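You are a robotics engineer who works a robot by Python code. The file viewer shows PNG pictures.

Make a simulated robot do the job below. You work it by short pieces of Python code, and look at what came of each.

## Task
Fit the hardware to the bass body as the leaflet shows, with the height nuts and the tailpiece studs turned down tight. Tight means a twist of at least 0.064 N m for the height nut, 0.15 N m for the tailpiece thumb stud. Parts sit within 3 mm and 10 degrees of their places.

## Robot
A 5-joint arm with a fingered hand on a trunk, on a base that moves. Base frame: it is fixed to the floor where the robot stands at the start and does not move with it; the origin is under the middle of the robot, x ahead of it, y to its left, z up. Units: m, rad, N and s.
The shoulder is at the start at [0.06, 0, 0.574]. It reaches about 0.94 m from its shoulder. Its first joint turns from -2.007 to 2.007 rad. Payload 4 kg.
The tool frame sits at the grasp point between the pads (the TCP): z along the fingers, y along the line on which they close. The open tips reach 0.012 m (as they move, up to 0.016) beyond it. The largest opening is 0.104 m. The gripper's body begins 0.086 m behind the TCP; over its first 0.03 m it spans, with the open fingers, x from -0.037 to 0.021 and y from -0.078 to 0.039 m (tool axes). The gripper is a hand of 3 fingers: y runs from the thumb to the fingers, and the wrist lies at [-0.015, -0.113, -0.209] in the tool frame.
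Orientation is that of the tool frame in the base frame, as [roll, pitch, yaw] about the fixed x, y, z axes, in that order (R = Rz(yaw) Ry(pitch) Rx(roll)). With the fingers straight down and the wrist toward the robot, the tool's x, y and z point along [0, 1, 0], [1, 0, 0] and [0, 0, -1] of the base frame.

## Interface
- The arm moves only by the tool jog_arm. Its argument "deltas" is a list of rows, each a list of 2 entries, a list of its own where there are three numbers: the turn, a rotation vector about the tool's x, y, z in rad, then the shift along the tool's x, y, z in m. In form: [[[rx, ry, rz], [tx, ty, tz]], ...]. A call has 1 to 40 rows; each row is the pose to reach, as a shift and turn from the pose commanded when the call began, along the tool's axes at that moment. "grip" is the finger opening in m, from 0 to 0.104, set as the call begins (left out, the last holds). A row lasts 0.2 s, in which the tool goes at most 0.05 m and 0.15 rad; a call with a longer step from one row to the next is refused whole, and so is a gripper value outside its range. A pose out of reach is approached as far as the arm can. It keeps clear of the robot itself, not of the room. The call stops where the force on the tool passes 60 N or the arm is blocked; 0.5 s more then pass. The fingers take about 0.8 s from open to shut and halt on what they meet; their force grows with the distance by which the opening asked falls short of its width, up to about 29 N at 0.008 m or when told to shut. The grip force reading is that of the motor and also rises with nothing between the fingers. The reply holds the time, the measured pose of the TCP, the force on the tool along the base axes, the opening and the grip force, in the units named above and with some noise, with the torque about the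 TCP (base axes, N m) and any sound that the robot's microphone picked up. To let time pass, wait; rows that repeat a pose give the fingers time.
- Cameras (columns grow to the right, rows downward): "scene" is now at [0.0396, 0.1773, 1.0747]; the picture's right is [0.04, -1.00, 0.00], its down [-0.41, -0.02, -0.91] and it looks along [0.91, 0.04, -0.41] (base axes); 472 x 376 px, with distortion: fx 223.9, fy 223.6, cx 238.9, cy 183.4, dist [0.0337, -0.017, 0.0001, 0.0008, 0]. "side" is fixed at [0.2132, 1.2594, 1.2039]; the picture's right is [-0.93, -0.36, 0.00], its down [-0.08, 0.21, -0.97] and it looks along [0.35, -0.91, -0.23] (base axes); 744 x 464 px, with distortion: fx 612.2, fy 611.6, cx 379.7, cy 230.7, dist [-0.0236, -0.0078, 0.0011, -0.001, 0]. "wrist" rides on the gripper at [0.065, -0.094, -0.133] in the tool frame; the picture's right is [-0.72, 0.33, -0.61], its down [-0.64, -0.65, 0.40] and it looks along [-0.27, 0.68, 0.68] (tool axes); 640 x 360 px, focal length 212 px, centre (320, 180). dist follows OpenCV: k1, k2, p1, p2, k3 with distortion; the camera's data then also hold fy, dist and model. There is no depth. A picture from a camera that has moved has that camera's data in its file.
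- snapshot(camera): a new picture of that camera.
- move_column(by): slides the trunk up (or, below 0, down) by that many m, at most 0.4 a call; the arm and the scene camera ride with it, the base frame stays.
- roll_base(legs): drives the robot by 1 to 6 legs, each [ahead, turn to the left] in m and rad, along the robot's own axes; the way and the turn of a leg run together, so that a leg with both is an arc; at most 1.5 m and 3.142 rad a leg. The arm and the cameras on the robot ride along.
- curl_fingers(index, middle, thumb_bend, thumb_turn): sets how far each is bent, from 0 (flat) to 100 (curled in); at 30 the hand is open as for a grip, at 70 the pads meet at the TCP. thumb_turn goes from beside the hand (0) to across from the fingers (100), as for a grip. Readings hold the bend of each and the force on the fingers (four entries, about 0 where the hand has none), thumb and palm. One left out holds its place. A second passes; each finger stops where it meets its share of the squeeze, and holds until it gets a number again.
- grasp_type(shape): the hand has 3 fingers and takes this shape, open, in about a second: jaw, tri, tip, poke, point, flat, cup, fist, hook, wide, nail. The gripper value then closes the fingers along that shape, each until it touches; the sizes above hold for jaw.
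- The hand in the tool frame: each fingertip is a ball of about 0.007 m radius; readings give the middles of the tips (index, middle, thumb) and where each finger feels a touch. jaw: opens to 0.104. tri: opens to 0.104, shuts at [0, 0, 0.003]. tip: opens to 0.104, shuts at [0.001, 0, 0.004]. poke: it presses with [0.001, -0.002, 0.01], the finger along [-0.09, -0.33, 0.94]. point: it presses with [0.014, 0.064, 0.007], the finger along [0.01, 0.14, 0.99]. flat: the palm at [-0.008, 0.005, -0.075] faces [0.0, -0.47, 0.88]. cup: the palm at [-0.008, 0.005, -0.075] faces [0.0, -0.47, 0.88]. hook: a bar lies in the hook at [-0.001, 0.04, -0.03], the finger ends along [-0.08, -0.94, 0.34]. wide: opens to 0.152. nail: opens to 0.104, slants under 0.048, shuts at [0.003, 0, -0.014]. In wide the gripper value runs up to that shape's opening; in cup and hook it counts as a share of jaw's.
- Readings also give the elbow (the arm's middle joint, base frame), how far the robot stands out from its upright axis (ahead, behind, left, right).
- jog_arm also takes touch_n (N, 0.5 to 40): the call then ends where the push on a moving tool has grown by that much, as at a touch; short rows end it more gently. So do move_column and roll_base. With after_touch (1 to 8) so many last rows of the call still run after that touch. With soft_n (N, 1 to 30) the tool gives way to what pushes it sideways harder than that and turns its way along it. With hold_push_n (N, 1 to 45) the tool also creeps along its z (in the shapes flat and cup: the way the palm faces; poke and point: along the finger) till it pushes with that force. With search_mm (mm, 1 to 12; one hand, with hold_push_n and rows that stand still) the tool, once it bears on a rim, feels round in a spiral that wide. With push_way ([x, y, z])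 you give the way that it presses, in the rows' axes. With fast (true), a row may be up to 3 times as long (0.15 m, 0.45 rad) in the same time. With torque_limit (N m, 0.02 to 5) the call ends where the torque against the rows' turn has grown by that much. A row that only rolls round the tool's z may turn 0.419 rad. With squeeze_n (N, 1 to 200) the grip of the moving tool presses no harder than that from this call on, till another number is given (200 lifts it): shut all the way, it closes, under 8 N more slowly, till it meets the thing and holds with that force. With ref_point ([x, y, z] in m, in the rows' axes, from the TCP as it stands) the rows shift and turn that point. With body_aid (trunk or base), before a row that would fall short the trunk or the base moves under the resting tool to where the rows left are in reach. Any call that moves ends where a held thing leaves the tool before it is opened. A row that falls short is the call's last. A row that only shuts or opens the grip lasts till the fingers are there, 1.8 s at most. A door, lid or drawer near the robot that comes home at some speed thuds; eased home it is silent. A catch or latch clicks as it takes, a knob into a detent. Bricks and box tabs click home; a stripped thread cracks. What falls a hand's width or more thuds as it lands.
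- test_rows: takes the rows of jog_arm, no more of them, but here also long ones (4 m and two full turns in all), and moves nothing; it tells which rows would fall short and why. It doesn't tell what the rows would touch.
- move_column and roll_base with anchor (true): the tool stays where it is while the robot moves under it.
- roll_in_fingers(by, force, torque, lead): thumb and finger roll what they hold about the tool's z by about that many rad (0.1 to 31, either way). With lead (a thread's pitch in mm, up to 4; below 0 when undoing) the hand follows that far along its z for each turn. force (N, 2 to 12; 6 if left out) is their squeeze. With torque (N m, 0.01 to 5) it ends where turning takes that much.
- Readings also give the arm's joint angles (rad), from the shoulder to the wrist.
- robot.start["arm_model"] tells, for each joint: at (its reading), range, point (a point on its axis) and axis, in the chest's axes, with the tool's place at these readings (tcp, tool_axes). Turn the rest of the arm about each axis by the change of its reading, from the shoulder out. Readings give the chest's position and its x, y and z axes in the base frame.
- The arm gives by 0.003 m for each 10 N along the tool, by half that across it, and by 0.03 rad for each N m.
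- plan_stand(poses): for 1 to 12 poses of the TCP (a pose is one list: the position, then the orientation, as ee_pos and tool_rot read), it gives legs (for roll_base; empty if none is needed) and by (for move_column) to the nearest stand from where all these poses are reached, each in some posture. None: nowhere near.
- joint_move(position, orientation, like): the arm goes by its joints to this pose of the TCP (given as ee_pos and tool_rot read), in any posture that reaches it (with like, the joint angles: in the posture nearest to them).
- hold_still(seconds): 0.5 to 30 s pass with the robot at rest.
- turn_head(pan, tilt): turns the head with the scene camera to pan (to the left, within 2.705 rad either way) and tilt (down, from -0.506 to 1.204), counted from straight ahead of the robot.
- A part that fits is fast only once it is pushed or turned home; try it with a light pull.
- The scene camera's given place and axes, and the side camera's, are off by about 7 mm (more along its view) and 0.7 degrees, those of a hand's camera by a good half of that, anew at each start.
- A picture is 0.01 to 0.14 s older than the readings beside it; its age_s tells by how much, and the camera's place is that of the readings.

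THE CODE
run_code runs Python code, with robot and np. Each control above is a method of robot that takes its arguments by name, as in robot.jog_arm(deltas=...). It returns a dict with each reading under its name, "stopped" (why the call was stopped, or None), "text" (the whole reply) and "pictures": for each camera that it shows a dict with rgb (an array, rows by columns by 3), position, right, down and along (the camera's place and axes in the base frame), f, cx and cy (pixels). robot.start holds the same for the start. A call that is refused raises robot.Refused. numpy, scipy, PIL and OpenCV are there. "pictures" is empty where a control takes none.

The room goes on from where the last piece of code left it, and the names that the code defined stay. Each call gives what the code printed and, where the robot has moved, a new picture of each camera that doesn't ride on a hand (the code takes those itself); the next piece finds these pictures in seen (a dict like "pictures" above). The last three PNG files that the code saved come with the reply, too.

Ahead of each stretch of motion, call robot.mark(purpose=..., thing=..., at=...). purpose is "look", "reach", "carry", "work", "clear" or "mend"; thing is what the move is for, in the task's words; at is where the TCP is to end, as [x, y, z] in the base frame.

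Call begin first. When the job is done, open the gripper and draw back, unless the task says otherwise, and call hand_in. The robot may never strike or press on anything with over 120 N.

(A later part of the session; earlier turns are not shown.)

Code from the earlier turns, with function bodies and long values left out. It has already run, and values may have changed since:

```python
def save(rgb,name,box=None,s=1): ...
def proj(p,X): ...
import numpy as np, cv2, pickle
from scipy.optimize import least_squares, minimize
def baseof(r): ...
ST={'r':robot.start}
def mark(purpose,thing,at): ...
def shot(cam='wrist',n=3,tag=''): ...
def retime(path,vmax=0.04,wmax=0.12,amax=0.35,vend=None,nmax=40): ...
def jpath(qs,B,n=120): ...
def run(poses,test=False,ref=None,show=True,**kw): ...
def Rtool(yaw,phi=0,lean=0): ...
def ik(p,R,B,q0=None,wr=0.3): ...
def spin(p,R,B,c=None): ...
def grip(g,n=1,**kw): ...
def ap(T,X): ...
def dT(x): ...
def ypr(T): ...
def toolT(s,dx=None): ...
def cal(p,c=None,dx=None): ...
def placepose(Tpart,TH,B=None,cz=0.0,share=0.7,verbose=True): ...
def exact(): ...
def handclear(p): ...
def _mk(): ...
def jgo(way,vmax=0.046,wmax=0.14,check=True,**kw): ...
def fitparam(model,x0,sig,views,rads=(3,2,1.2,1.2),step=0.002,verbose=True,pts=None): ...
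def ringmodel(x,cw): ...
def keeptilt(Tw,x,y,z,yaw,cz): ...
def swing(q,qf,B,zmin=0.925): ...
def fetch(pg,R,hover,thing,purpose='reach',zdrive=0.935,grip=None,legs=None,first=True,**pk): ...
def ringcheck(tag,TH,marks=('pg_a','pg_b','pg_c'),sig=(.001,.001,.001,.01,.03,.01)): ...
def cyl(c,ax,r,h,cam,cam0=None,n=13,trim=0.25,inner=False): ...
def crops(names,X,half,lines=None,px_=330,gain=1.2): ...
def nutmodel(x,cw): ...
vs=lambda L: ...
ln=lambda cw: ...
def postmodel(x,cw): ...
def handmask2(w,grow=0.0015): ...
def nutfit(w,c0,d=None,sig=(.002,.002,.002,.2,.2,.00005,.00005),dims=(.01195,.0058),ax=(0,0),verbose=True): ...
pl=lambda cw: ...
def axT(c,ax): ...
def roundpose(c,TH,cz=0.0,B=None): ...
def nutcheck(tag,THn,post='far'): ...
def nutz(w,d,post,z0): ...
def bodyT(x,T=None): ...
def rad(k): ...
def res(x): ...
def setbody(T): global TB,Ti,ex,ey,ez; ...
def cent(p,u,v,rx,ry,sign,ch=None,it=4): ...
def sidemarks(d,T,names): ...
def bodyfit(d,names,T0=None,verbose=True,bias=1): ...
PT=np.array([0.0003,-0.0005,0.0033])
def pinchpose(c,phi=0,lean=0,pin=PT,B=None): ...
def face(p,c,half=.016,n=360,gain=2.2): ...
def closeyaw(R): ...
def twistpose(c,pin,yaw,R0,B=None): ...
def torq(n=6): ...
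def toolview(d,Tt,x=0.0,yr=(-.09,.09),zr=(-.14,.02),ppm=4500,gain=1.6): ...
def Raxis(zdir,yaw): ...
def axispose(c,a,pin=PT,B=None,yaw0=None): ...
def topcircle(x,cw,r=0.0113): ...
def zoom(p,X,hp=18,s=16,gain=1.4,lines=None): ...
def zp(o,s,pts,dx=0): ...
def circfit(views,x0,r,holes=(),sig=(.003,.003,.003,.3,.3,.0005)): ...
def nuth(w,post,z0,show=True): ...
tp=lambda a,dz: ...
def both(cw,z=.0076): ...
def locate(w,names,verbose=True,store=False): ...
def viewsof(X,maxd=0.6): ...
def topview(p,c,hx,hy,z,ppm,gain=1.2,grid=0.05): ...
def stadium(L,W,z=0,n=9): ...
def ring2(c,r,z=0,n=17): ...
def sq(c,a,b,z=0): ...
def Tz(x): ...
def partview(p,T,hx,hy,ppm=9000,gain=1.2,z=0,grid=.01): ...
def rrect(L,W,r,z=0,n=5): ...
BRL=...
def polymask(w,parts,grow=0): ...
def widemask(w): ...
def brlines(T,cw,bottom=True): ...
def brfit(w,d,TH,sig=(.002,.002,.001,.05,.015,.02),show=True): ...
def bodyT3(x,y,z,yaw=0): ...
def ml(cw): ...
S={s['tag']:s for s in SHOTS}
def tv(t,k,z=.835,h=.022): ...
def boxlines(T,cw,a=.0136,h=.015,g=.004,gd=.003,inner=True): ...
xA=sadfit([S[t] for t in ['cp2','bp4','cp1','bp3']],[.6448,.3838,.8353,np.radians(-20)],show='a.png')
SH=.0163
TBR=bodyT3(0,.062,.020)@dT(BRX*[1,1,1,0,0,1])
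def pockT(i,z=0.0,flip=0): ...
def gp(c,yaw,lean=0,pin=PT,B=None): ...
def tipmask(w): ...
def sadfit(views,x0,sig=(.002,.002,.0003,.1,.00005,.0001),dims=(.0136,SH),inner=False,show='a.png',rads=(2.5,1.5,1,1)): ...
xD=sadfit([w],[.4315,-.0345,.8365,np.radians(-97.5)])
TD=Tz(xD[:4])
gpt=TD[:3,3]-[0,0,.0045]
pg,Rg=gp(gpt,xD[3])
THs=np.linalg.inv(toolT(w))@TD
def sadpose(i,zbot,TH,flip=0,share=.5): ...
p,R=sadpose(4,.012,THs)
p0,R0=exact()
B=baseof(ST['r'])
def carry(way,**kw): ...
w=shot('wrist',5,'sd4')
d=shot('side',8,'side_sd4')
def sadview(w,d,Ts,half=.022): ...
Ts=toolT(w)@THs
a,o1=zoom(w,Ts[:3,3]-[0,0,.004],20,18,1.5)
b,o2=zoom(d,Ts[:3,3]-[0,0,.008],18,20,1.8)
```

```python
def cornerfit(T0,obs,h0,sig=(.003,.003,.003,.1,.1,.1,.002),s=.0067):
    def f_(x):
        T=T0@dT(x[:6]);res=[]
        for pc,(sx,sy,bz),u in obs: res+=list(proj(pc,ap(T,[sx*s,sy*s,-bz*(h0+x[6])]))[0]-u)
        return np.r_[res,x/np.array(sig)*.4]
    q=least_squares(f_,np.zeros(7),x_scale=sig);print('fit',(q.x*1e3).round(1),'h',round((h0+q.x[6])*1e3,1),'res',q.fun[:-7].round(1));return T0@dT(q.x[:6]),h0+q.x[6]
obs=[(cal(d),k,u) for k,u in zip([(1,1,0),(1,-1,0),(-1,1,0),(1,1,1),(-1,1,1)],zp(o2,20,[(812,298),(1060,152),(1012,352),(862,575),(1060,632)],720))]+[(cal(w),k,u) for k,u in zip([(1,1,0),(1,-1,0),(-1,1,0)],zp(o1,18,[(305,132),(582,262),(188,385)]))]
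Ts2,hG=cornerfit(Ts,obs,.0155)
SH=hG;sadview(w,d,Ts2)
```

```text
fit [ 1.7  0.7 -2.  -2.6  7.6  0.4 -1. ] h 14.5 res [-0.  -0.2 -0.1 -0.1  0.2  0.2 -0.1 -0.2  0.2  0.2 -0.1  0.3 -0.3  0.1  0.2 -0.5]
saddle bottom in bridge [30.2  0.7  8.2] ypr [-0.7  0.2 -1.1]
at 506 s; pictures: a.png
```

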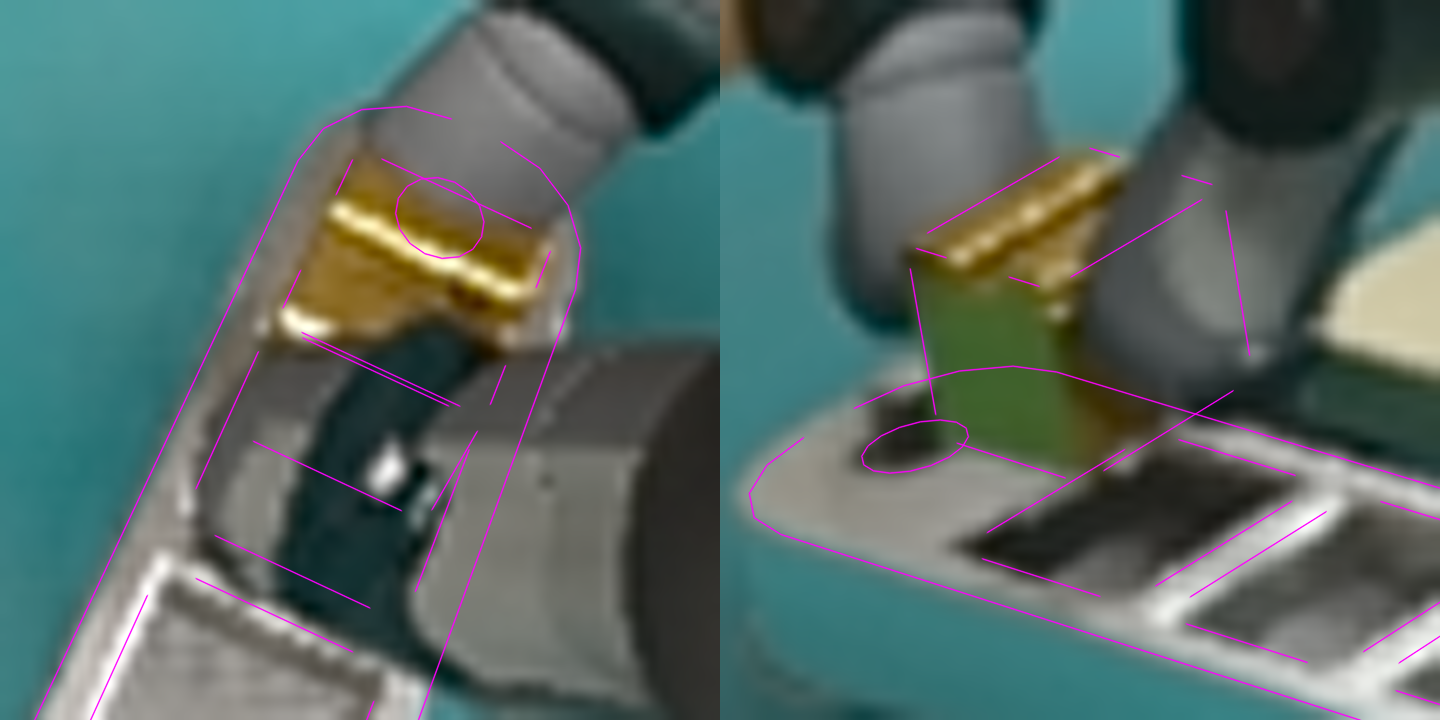

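```python
THs=np.linalg.inv(toolT(w))@Ts2;print(THs.round(4))
p0,R0=exact();p,R=sadpose(4,0,THs)
poses=[(p+[0,0,z],R) for z in [.006,.0035,.0018,.0005,-.001,-.0025,-.004,-.0055,-.007]]
r=run(poses,ref=(p0,R0),touch_n=2.0)
w=shot('wrist',5,'sd5');d=shot('side',8,'side_sd5');locate(w,['bu_n','bu_f'])
sadview(w,d,toolT(w)@THs)
```

```text
[[ 0.0012  0.911   0.4124  0.0017]
 [ 1.     -0.0027  0.003  -0.0006]
 [ 0.0039  0.4124 -0.911   0.0016]
 [ 0.      0.      0.      1.    ]]
   tilt -0.72 yaw -0.81 deg left
t 508.0 F [-0.6, -0.7, -0.7] T [-0.03, 0.0, 0.03] gap 0.0089 gf 5.8 ff [4.8, 0.0, 0.0, 0.1, 4.4] q [0.236 0.286 2.    0.094 0.63 ] B [0.1081 0.5819 0.6593 0.9721]
   >> touch: [[0.0011, 0.0062, 0.0034], -, [-0.001, -0.0077, 0.002]] | stopped in row 8: the force on the tool changed by as much as was asked; the commanded pose now lies on the row's line, as far along as the tool got
   err mm [-0.6273 -0.7409  5.5401] rot deg [ 0.3302 -0.1115 -0.3036]
     bu_n [-0.1  0.5] 151
     bu_f [0.3 0.5] 108
   located 2 dx [-0.5   0.11  0.25] res 0.08
saddle bottom in bridge [28.8  0.  -1.6] ypr [-1.1 -0.4 -0.3]
at 508 s; pictures: scene, side, a.png
```

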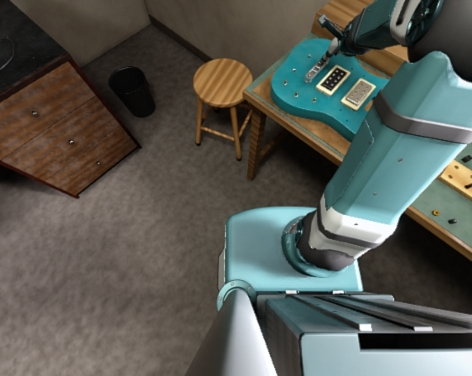

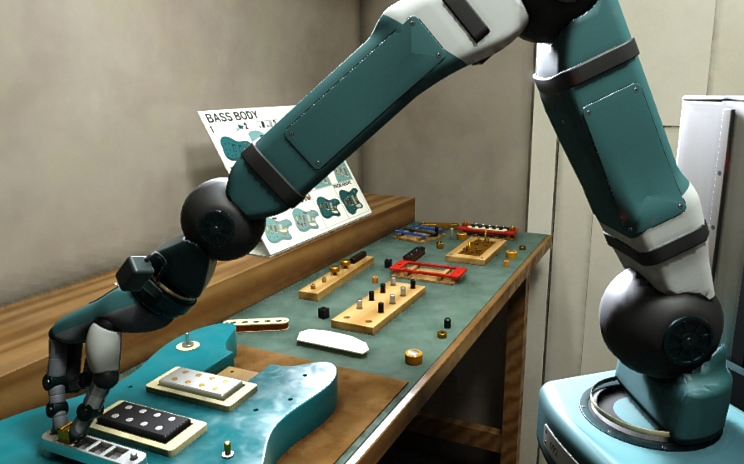

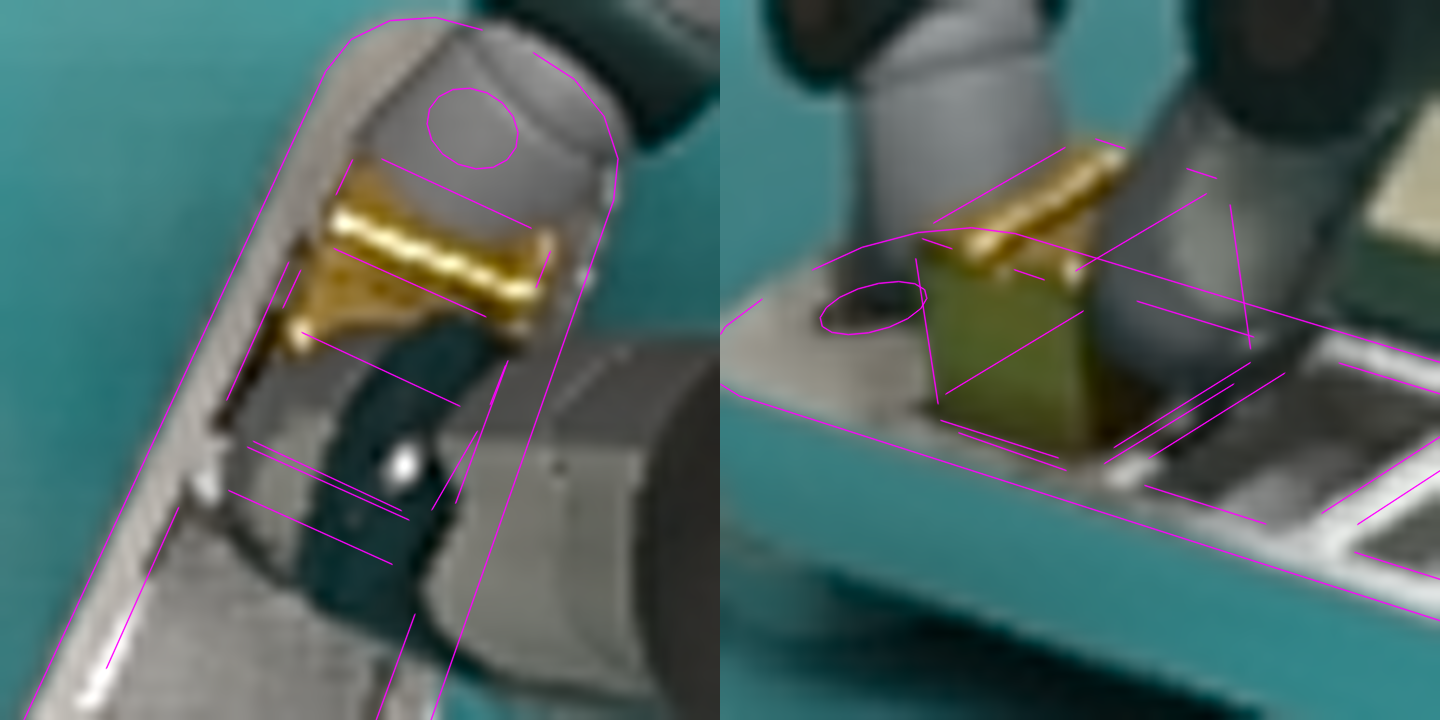

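```python
p0,R0=exact()
r=run([(p0-[0,0,z],R0) for z in [.001,.002,.003,.004]],ref=(p0,R0),touch_n=5.0);print(r['fingertips'])
w=shot('wrist',5,'sd6');d=shot('side',8,'side_sd6');locate(w,['bu_n','bu_f'])
sadview(w,d,toolT(w)@THs)
```

```text
t 509.1 F [-0.3, 0.6, 1.6] T [0.01, -0.01, -0.02] gap 0.0089 gf 5.8 ff [7.2, 0.0, 0.1, 0.0, 4.7] q [0.237 0.29  2.    0.087 0.63 ] B [0.108  0.5818 0.6593 0.9721]
   >> touch: [[-0.001, 0.0074, 0.0062], -, [-0.0002, -0.0082, 0.0033]]
   err mm [0.3422 0.6271 3.0806] rot deg [ 0.0328 -0.0225 -0.0332]
[[0.001, 0.009, 0.0039], [-0.0083, -0.0024, -0.0584], [-0.0003, -0.0124, 0.0021]]
     bu_n [0.6 0.6] 151
     bu_f [1.  0.6] 103
   located 2 dx [-0.63 -0.48  0.34] res 0.08
saddle bottom in bridge [29.1 -0.  -3.2] ypr [-1.1 -0.5 -0.3]
at 509 s; pictures: scene, side, a.png
```

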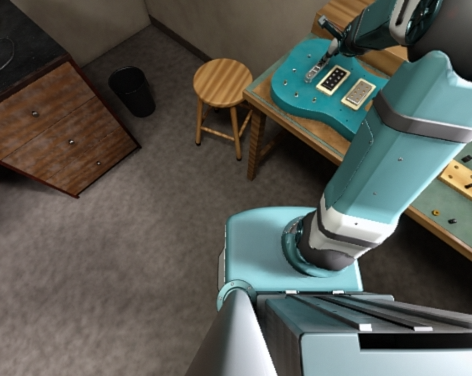

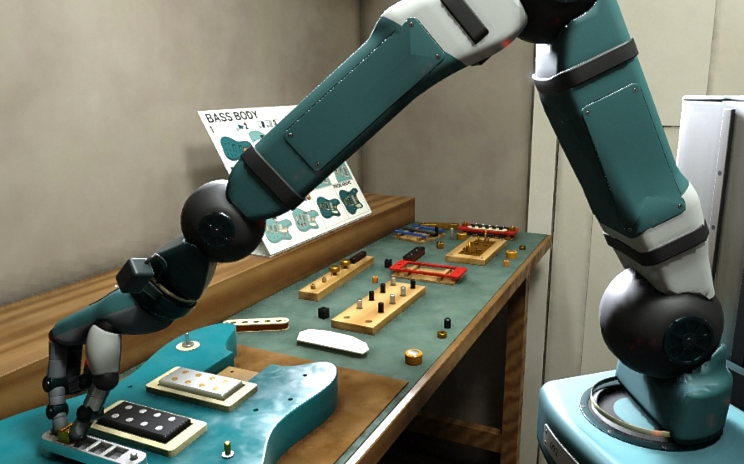

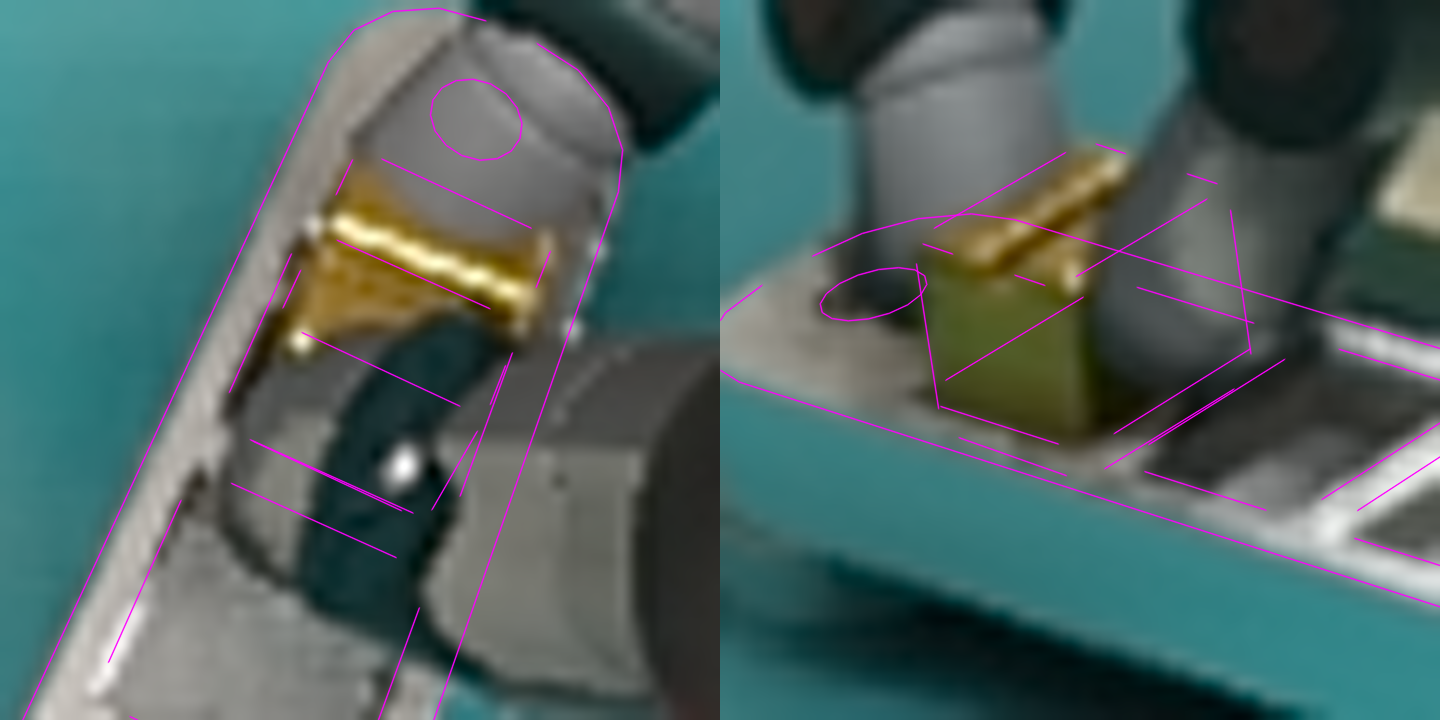

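```python
p0,R0=exact();mark('clear','saddle',p0+[0,0,.014])
r=run([(p0+[0,0,z],R0) for z in [.0028,.0035,.006,.011,.016,.018]],ref=(p0,R0),grip=0.021)
w=shot('wrist',5,'sd7');d=shot('side',8,'side_sd7');locate(w,['bu_n','bu_f'])
def sadin(w,d,i,h,z0=-.005,show=True):
    m=lambda x,cw:[l for l in boxlines(pockT(i,z0+h)@dT(x),cw,h=h+z0,inner=True)]
    V=[(cal(w),tipmask(w),1),(cal(d),None,.7)]
    x=fitparam(m,np.zeros(6),(.0004,.0004,.002,.02,.02,.02),V,rads=(2,1.5,1),step=.0007)
    print('   top above bridge %.1f'%((z0+h+x[2])*1e3))
    if show: save(crops([w,d],pockT(i,.004)[:3,3],.022,lambda cw:m(x,cw),px_=720,gain=1.6),'a.png')
    return x
x=sadin(w,d,4,hG)
```

```text
t 510.7 F [0.7, -0.2, 0.0] T [-0.02, 0.04, -0.01] gap 0.0209 gf 0.1 ff [0.1, 0.1, 0.0, 0.0, 0.1] q [0.237 0.262 1.986 0.133 0.63 ] B [0.108  0.5818 0.6593 0.9721]
   err mm [-0.9362  0.5889 -1.9899] rot deg [0.0152 0.0239 0.0145]
     bu_n [0.1 0.4] 155
     bu_f [0.4 0.3] 112
   located 2 dx [-0.38 -0.02  0.4 ] res 0.09
   n 126 med px 0.20 x [ -0.11   0.33  -0.68  18.08 -12.03 -12.25] +- [ 0.18  0.14  0.17 14.99 14.21 15.7 ]
   top above bridge 8.8
at 511 s; pictures: scene, side, a.png
```

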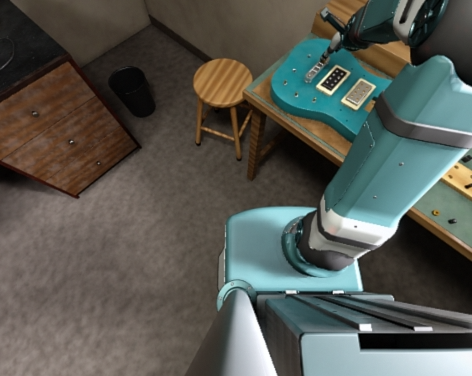

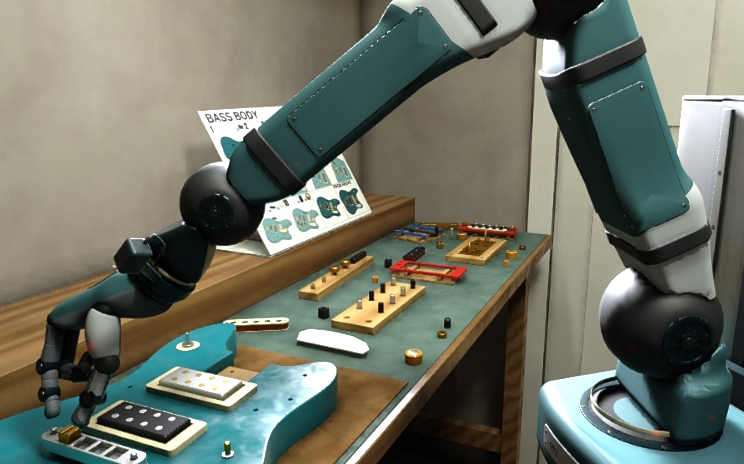

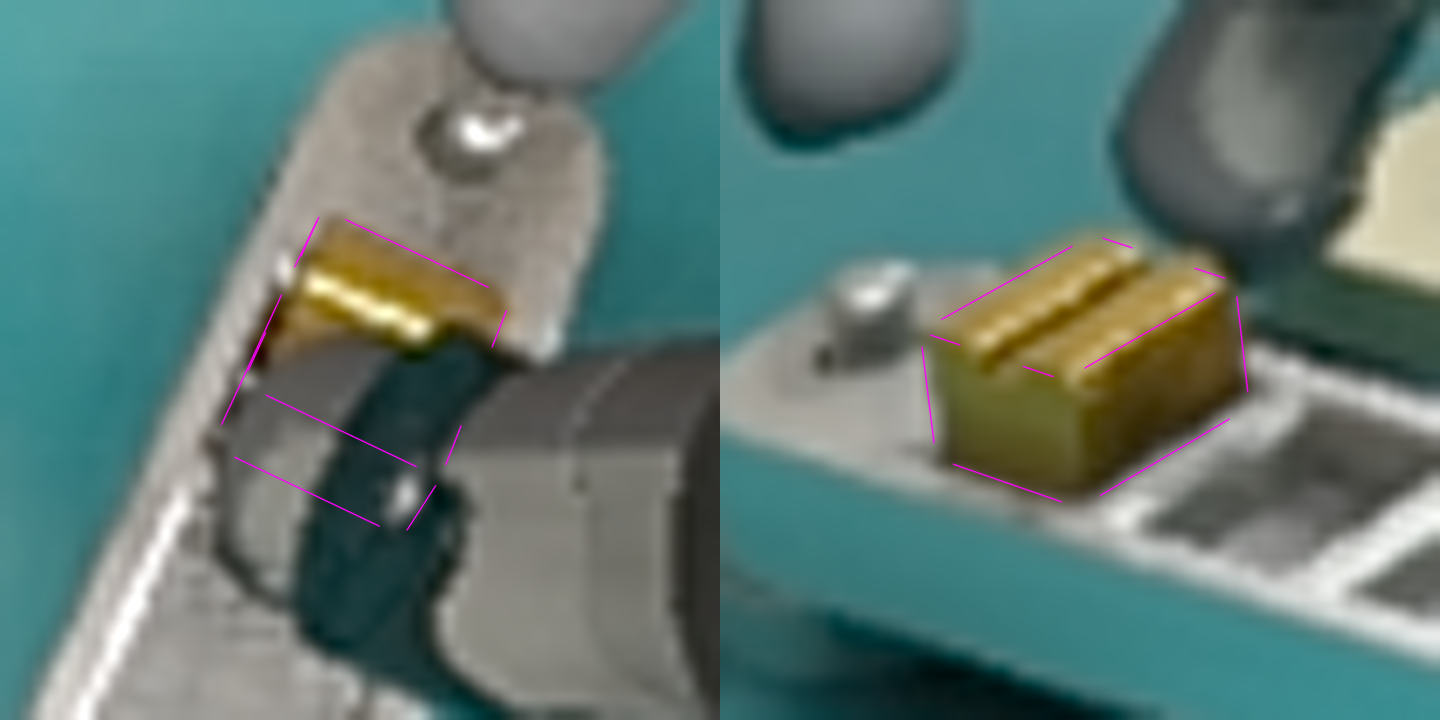

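```python
p0,R0=exact();c=pockT(4,.0088+.0075)[:3,3]-TBR[:3,1]*0.0015;p=c-R0@[0.0003,-0.0008,0.0033];print(p-p0)
mark('work','saddle',p)
poses=[(p0+(p-p0)*[1,1,k],R0) for k in [.15,.4,.65,.85,1]]+[(p-[0,0,z],R0) for z in [.002,.004,.006,.008]]
r=run(poses,ref=(p0,R0),grip=0.002,touch_n=16);print(r['text'][-250:],r['fingertips'])
w=shot('wrist',5,'sd8');d=shot('side',8,'side_sd8');locate(w,['bu_n','bu_f'])
x=sadin(w,d,4,hG,-.0057)
```

```text
[ 0.0001 -0.0008 -0.009 ]
t 513.0 F [-2.1, -3.0, 14.4] T [0.0, 0.06, 0.01] gap 0.0 gf 6.5 ff [0.1, 0.1, 0.0, 0.0, 21.4] q [0.237 0.281 1.997 0.098 0.63 ] B [0.106  0.5806 0.6592 0.9714]
   >> touch: [-, -, [-0.0001, -0.0039, 0.0071]]
   err mm [ 0.03   -0.2165  8.374 ] rot deg [ 0.0025 -0.4066 -0.0827]
]
robot x, y, heading: [0.1086, 0.5817, 0.661]
stands out: [0.641, 0.286, 0.326, 0.326]
chest position: [0.106, 0.5806, 0.9714]
chest axes: [[0.7905, 0.6125, 0.0015], [-0.6125, 0.7905, -0.0002], [-0.0013, -0.0008, 1.0]]
head pan, tilt: [0.002, 1.203] [[0.003, 0.0039, 0.0043], [-0.009, -0.0043, -0.0562], [0.0011, -0.0057, 0.0029]]
     bu_n [-0.1 -0. ] 152
     bu_f [ 0. -0.] 109
   located 2 dx [0.01 0.14 0.25] res 0.06
   n 78 med px 0.16 x [-0.24  0.97 -0.62 16.1  -0.32 -5.7 ] +- [ 0.19  0.17  0.21 17.02 17.16 16.76]
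   top above bridge 8.1
at 513 s; pictures: scene, side, a.png
```

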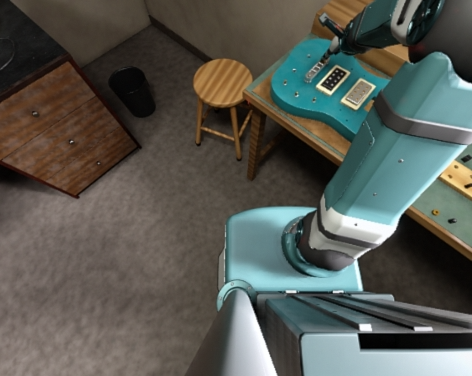

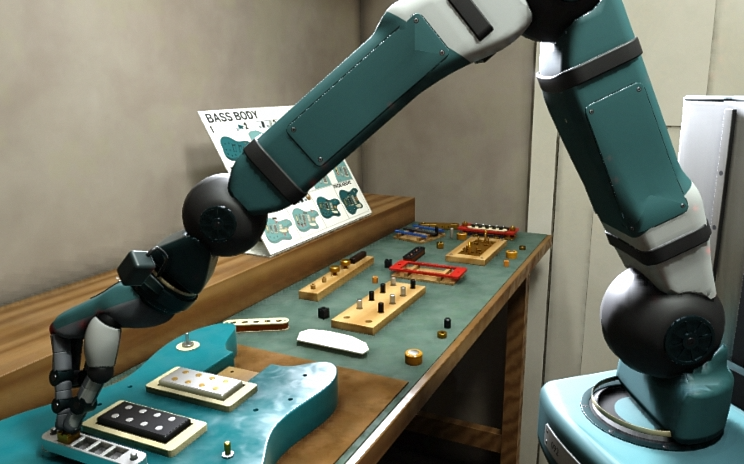

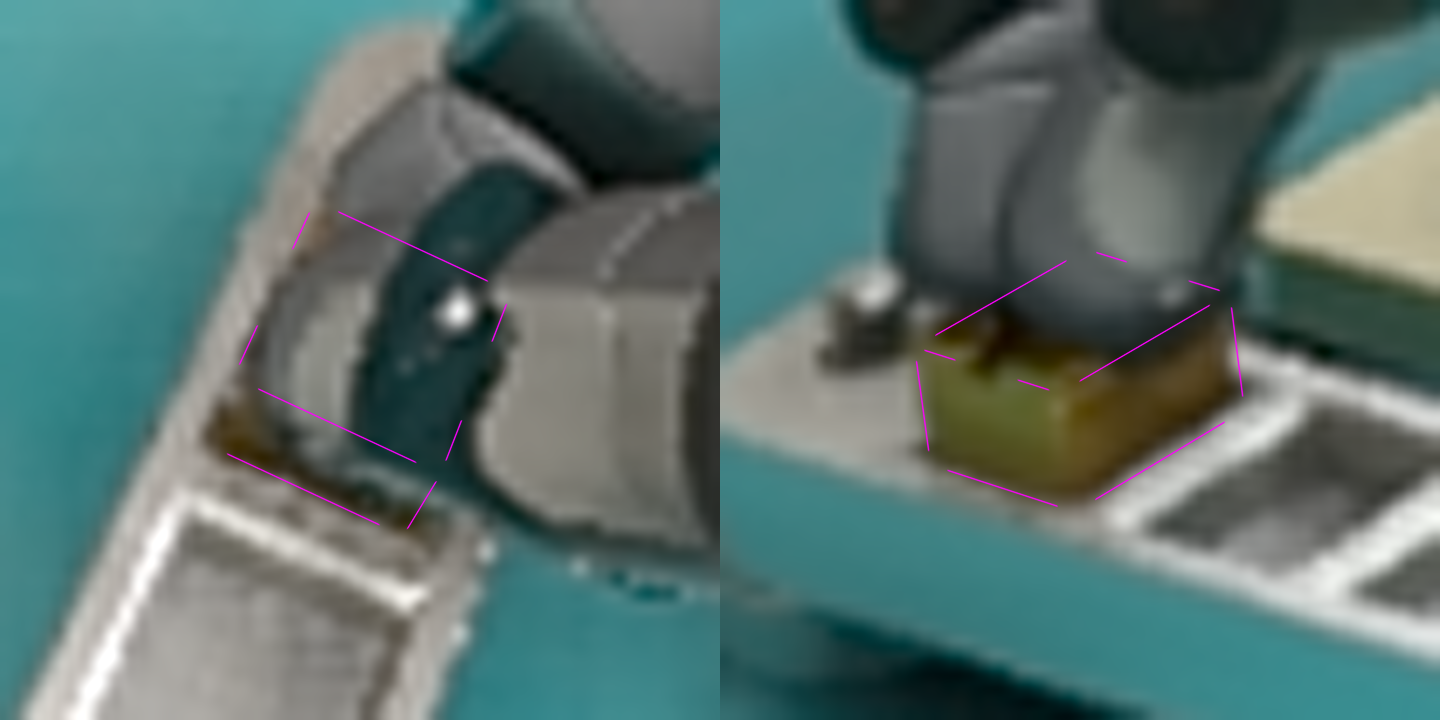

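```python
p0,R0=exact();B=baseof(ST['r'])
HB=.0163;SH=HB
TA=Tz([.6446,.3838,.8366,xA[3]]);gpt=TA[:3,3]-[0,0,.004]
pg,Rg=gp(gpt+[0,0,.011],xA[3])
mark('reach','saddle',pg-[0,0,.011])
# the commanded pose lies 7 mm under the tool after the press
ref=(p0-[0,0,.007],R0)
qs=[ik(*spin(p,R,B)[:2],B)[0] for p,R in [ref,(p0+[0,0,.022],R0),(p0+[-.01,-.05,.05],R0),(pg+[0,.02,.05],Rg),(pg,Rg)]]
path=jpath(qs,B);print(min(handclear(p) for p,R in path),[p.round(3) for p,R in path[::15]])
r=run(retime(path,0.046,0.14),ref=ref,grip=0.026)
w=shot('wrist',5,'sa1');d=shot('side',8,'side_sa1')
xA=sadfit([w],[*TA[:3,3],xA[3]])
```

```text
slant -5.6
0.08903688626884805 [array([0.663, 0.882, 0.896]), array([0.654, 0.856, 0.948]), array([0.666, 0.793, 0.95 ]), array([0.684, 0.713, 0.946]), array([0.691, 0.62 , 0.939]), array([0.683, 0.528, 0.931]), array([0.665, 0.453, 0.918]), array([0.646, 0.406, 0.899])]
t 516.6 F [-0.6, 0.2, -0.1] T [0.03, -0.01, 0.0] gap 0.0256 gf 0.1 ff [0.0, 0.1, 0.1, 0.0, 0.0] q [ 1.122  0.351  1.99   0.15  -0.168] B [0.1059 0.582  0.6592 0.9708]
   err mm [1.8232 0.0477 0.9865] rot deg [-0.1668  0.0825  0.0476]
   n 60 med px 0.05 x [ 644.35  384.44  836.51 -353.11   13.58   16.29] +- [ 0.16  0.23  0.29 24.89  0.05  0.1 ]
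   groove yaw 69.8
at 517 s; pictures: scene, side, a.png
```

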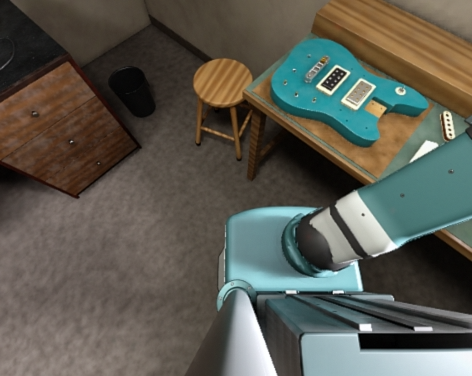

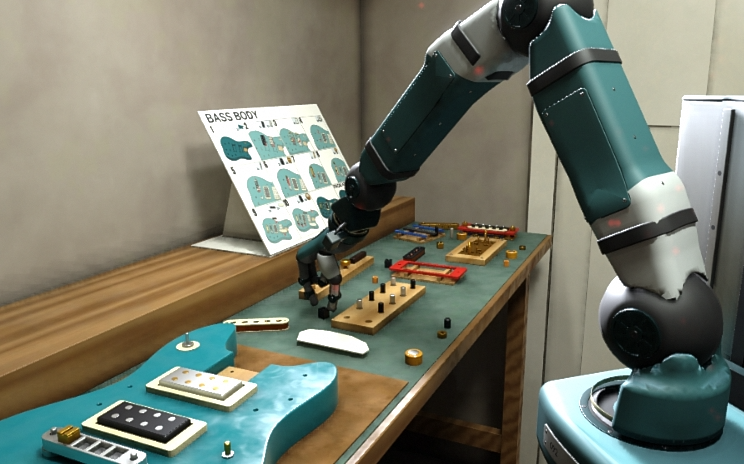

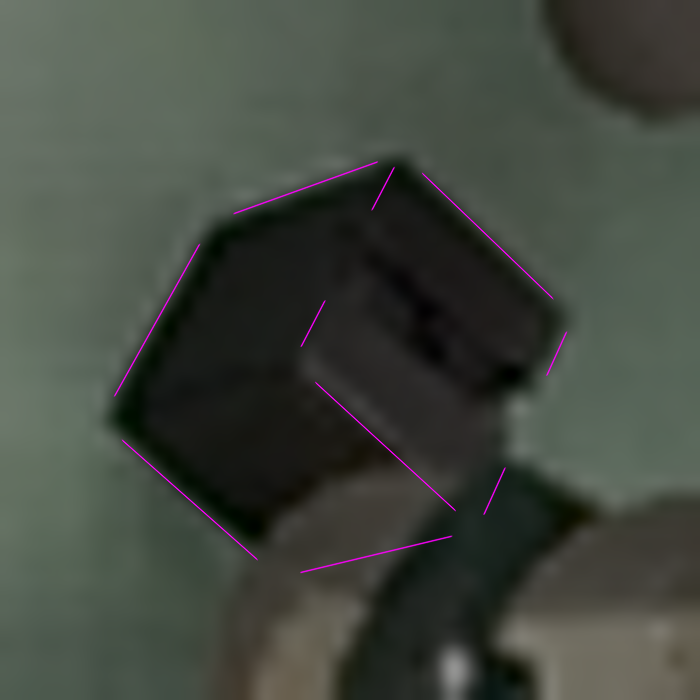

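```python
TA=Tz(xA[:4]);gpt=TA[:3,3]-[0,0,.004]
ypk=np.radians(ypr(TBR)[0]);pP,RP,phP=twistpose(pockT(2,.012)[:3,3],PT,ypk,Rtool(ypk));print(np.degrees(phP))
from scipy.optimize import brentq
def yawfor(c,ph,lo,hi): return brentq(lambda y:twistpose(c,PT,y,Rtool(y))[2]-ph,lo,hi)
yend=yawfor(gpt,phP,np.radians(-68),np.radians(-20));print(np.degrees(yend))
save(np.hstack([topview(S['cp1'],TA[:2,3],.08,.08,.83,4500,1.2,.02),topview(S['bp1'],TA[:2,3],.08,.08,.83,4500,1.2,.02)]),'a.png')
```

```text
24.253662835074238
-57.785985625887484
at 517 s; pictures: a.png
```

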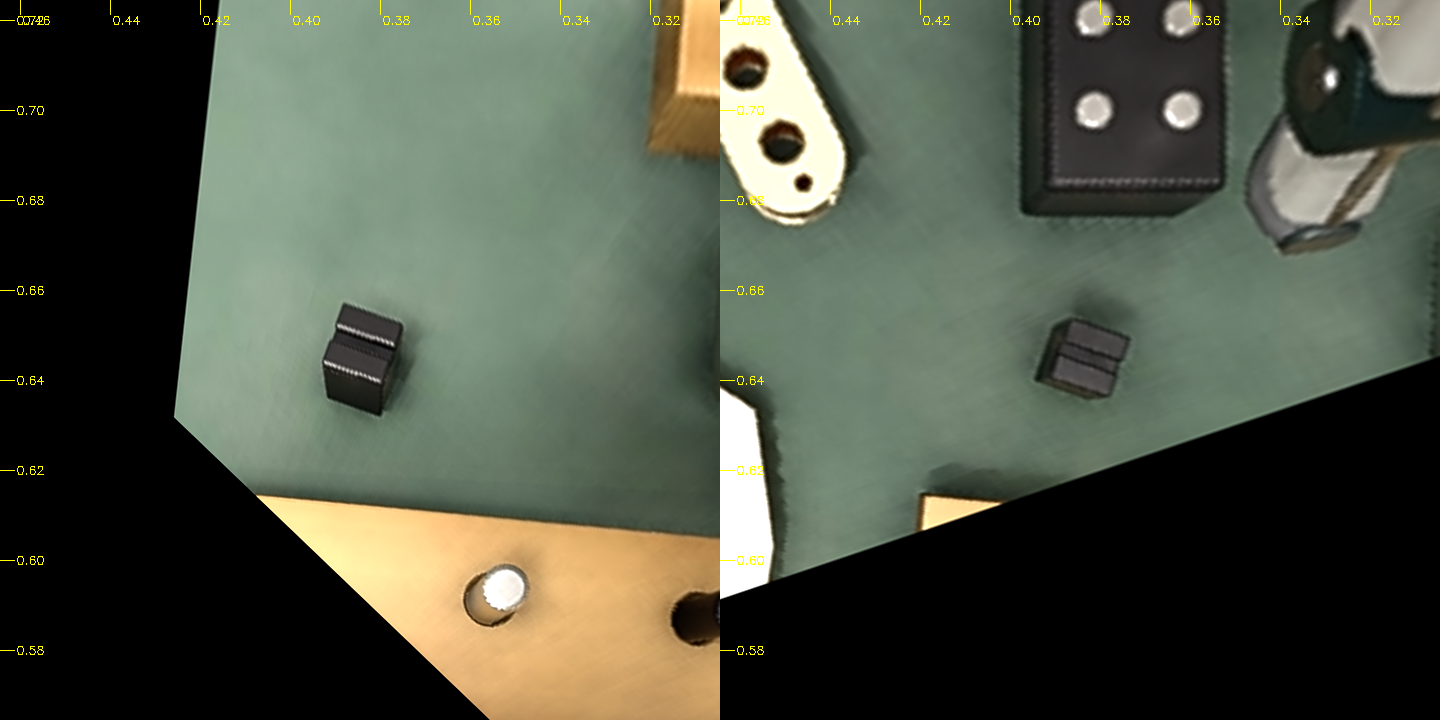

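```python
PS=np.array([0.0005,-0.001,0.0033])
def pickpose(c,yaw): return twistpose(np.array(c),PS,yaw,Rtool(yaw))[:2]
def sinkgrip(pg,Rg,opening,sq):
    p0,R0=exact()
    r=run([(p0+(pg-p0)*[min(1,2*k),min(1,2*k),k],Rg) for k in [.25,.6,.88,1]],ref=(p0,R0),grip=opening)
    return grip(0,n=3,squeeze_n=sq)
pg,Rg=pickpose(gpt,xA[3]);r=sinkgrip(pg,Rg,0.023,4.5)
p0,R0=exact();c0=p0+R0@PS;y0=closeyaw(R0);print(c0-gpt)
mark('work','saddle',p0)
n=9;s_=(1-np.cos(np.pi*np.arange(1,n+1)/n))/2
poses=[(p0-[0,0,.0016],R0)]+[twistpose(c0-[0,0,.0016+.0012*k],PS,y0+(yend-y0)*k,R0)[:2] for k in s_]
r=run(poses,ref=(p0,R0));print(r['fingertips']);last=poses[-1]
w=shot('wrist',5,'sa2');d=shot('side',8,'side_sa2');c1=ap(toolT(w),PS);print(c1-gpt)
Tg=Tz([c1[0],c1[1],.8366,closeyaw(toolT(w)[:3,:3])])
save(crops([w,d],Tg[:3,3]-[0,0,.008],.02,lambda cw:boxlines(Tg,cw,h=HB),px_=720,gain=2.2),'a.png')
```

```text
t 517.7 F [-0.2, -0.3, -0.9] T [-0.03, 0.02, 0.0] gap 0.02 gf 0.1 ff [0.0, 0.0, 0.0, 0.1, 0.0] q [ 1.124  0.365  2.007  0.119 -0.136] B [0.1059 0.582  0.6593 0.9708]
   err mm [-0.5068  0.7171  0.5584] rot deg [ 0.2244 -0.0468 -0.0991]
t 519.2 F [-0.1, 0.2, 0.4] T [0.0, 0.02, -0.03] gap 0.0078 gf 4.8 ff [4.5, 0.0, 0.1, 0.0, 4.6] q [ 1.124  0.365  2.007  0.119 -0.136] B [0.1059 0.5819 0.6593 0.9708]
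   >> mean force: [0.12, -0.03, 0.21] | touch: [[0.0007, 0.006, 0.0033], -, [0.0001, -0.0079, 0.0033]]
   tips [[0.0012, 0.0109, 0.0042], [-0.0087, -0.0026, -0.0536], [-0.0003, -0.0137, 0.0033]] ff [4.5, 0.0, 0.1, 0.0, 4.6, 0.1]
[-0.0013  0.0005  0.0005]
t 521.7 F [-0.1, -0.7, 1.6] T [0.01, 0.02, 0.01] gap 0.0087 gf 4.2 ff [3.3, 0.0, 0.0, 0.1, 3.0] q [ 1.169  0.344  2.147 -0.101  0.641] B [0.1059 0.582  0.6593 0.9708]
   >> touch: [[0.001, 0.0064, 0.0032], -, [0.0011, -0.0072, 0.0023]]
   err mm [-0.041   0.1583 -0.508 ] rot deg [0.0612 0.0655 0.0236]
[[0.0007, 0.0092, 0.0034], [-0.0093, -0.0032, -0.0553], [0.0011, -0.0107, 0.0021]]
[-0.0013  0.0008 -0.0021]
at 522 s; pictures: scene, side, a.png
```

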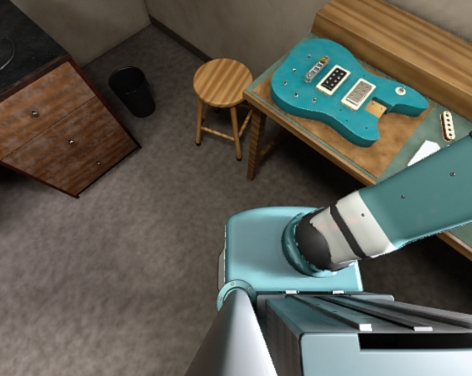

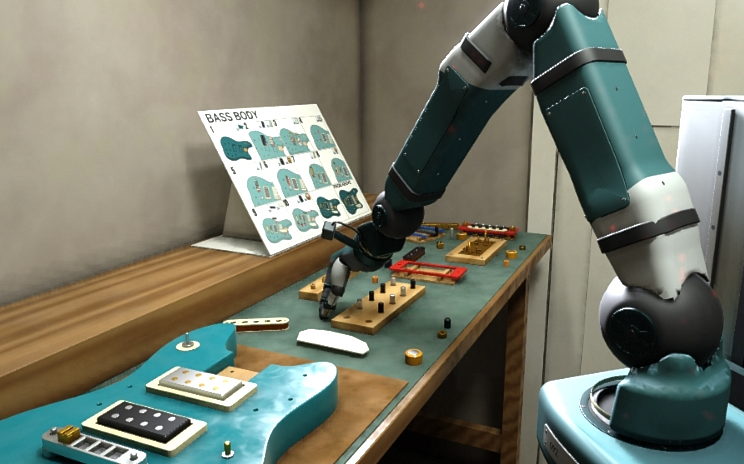

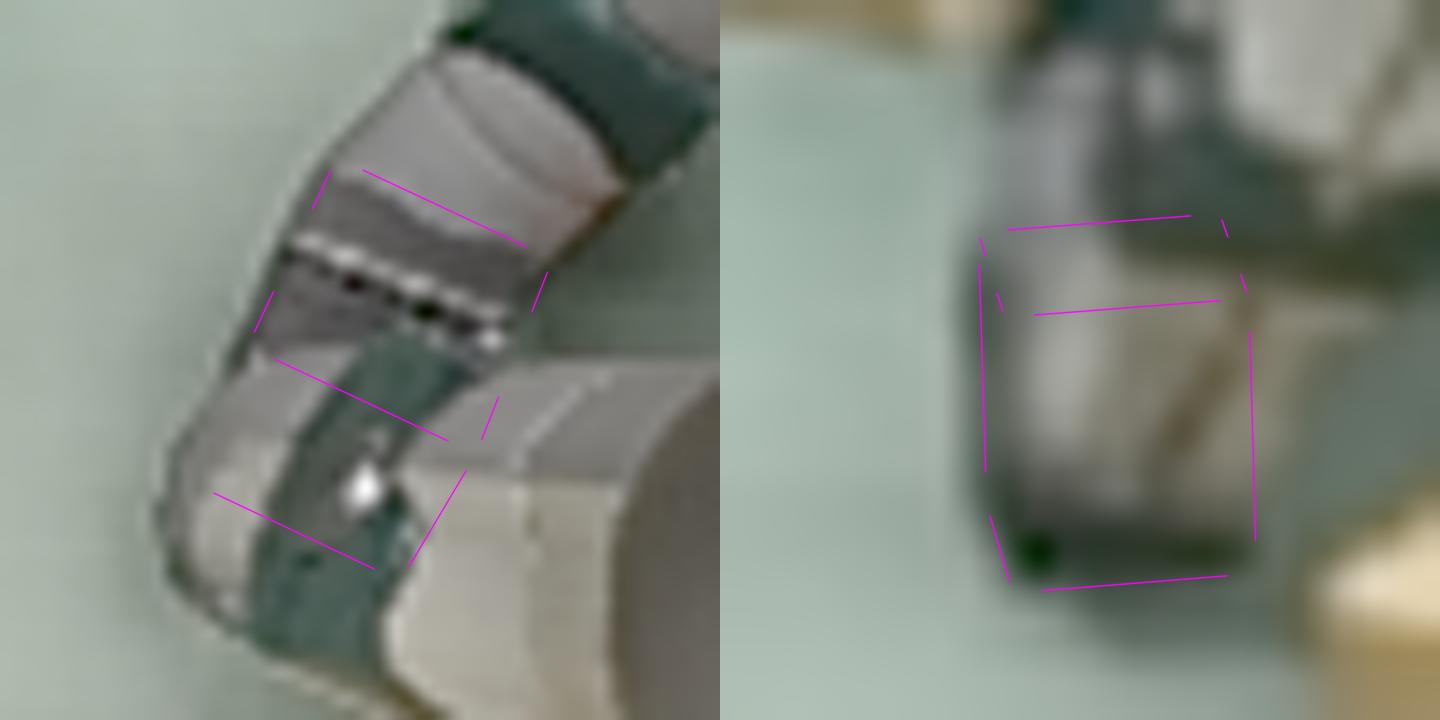

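```python
THs=np.linalg.inv(toolT(w))@Tg;print(THs.round(4))
p,R=sadpose(2,.013,THs);p0,R0=exact();B=baseof(ST['r'])
mark('carry','saddle',p-[0,0,.017])
r=jgo([(p0+[0,0,.02],R0),(p0+[0.0,0.05,.085],R0),(p+[0,-.02,.035],R),(p,R)])
w=shot('wrist',5,'sa3');d=shot('side',8,'side_sa3');locate(w,['bu_n','bu_f'])
Ts=toolT(w)@THs;sadview(w,d,Ts)
a,o1=zoom(w,Ts[:3,3]-[0,0,.004],20,18,2.0);b,o2=zoom(d,Ts[:3,3]-[0,0,.008],18,20,3.0);print(o1,o2)
save(np.hstack([a,b]),'b.png')
```

```text
[[ 0.0012  0.9128  0.4085  0.003 ]
 [ 1.     -0.     -0.003  -0.001 ]
 [-0.0027  0.4085 -0.9128 -0.0023]
 [ 0.      0.      0.      1.    ]]
   tilt 0.00 yaw 0.00 deg left
   path clear 0.091 min z 0.833
t 525.4 F [0.2, 0.2, -0.3] T [0.01, -0.01, 0.02] gap 0.0087 gf 4.0 ff [3.0, 0.0, 0.0, 0.1, 3.1] q [0.204 0.194 2.093 0.101 0.641] B [0.1059 0.582  0.6593 0.9708]
   >> touch: [[0.0011, 0.0055, 0.0029], -, [0.0013, -0.0084, 0.0015]]
   at [0.6252 0.8864 0.9077] err mm [ 0.0574  1.1149 -2.4516] deg [ 0.024  -0.0891  0.1024]
     bu_n [-0.7  0.8] 143
     bu_f [-0.5  0.5] 103
   located 2 dx [-0.61  0.77 -0.01] res 0.2
saddle bottom in bridge [-8.7  0.5 10.3] ypr [ 0.1 -0.1  0. ]
(296, 202) (78, 410)
at 525 s; pictures: scene, side, a.png, b.png
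```

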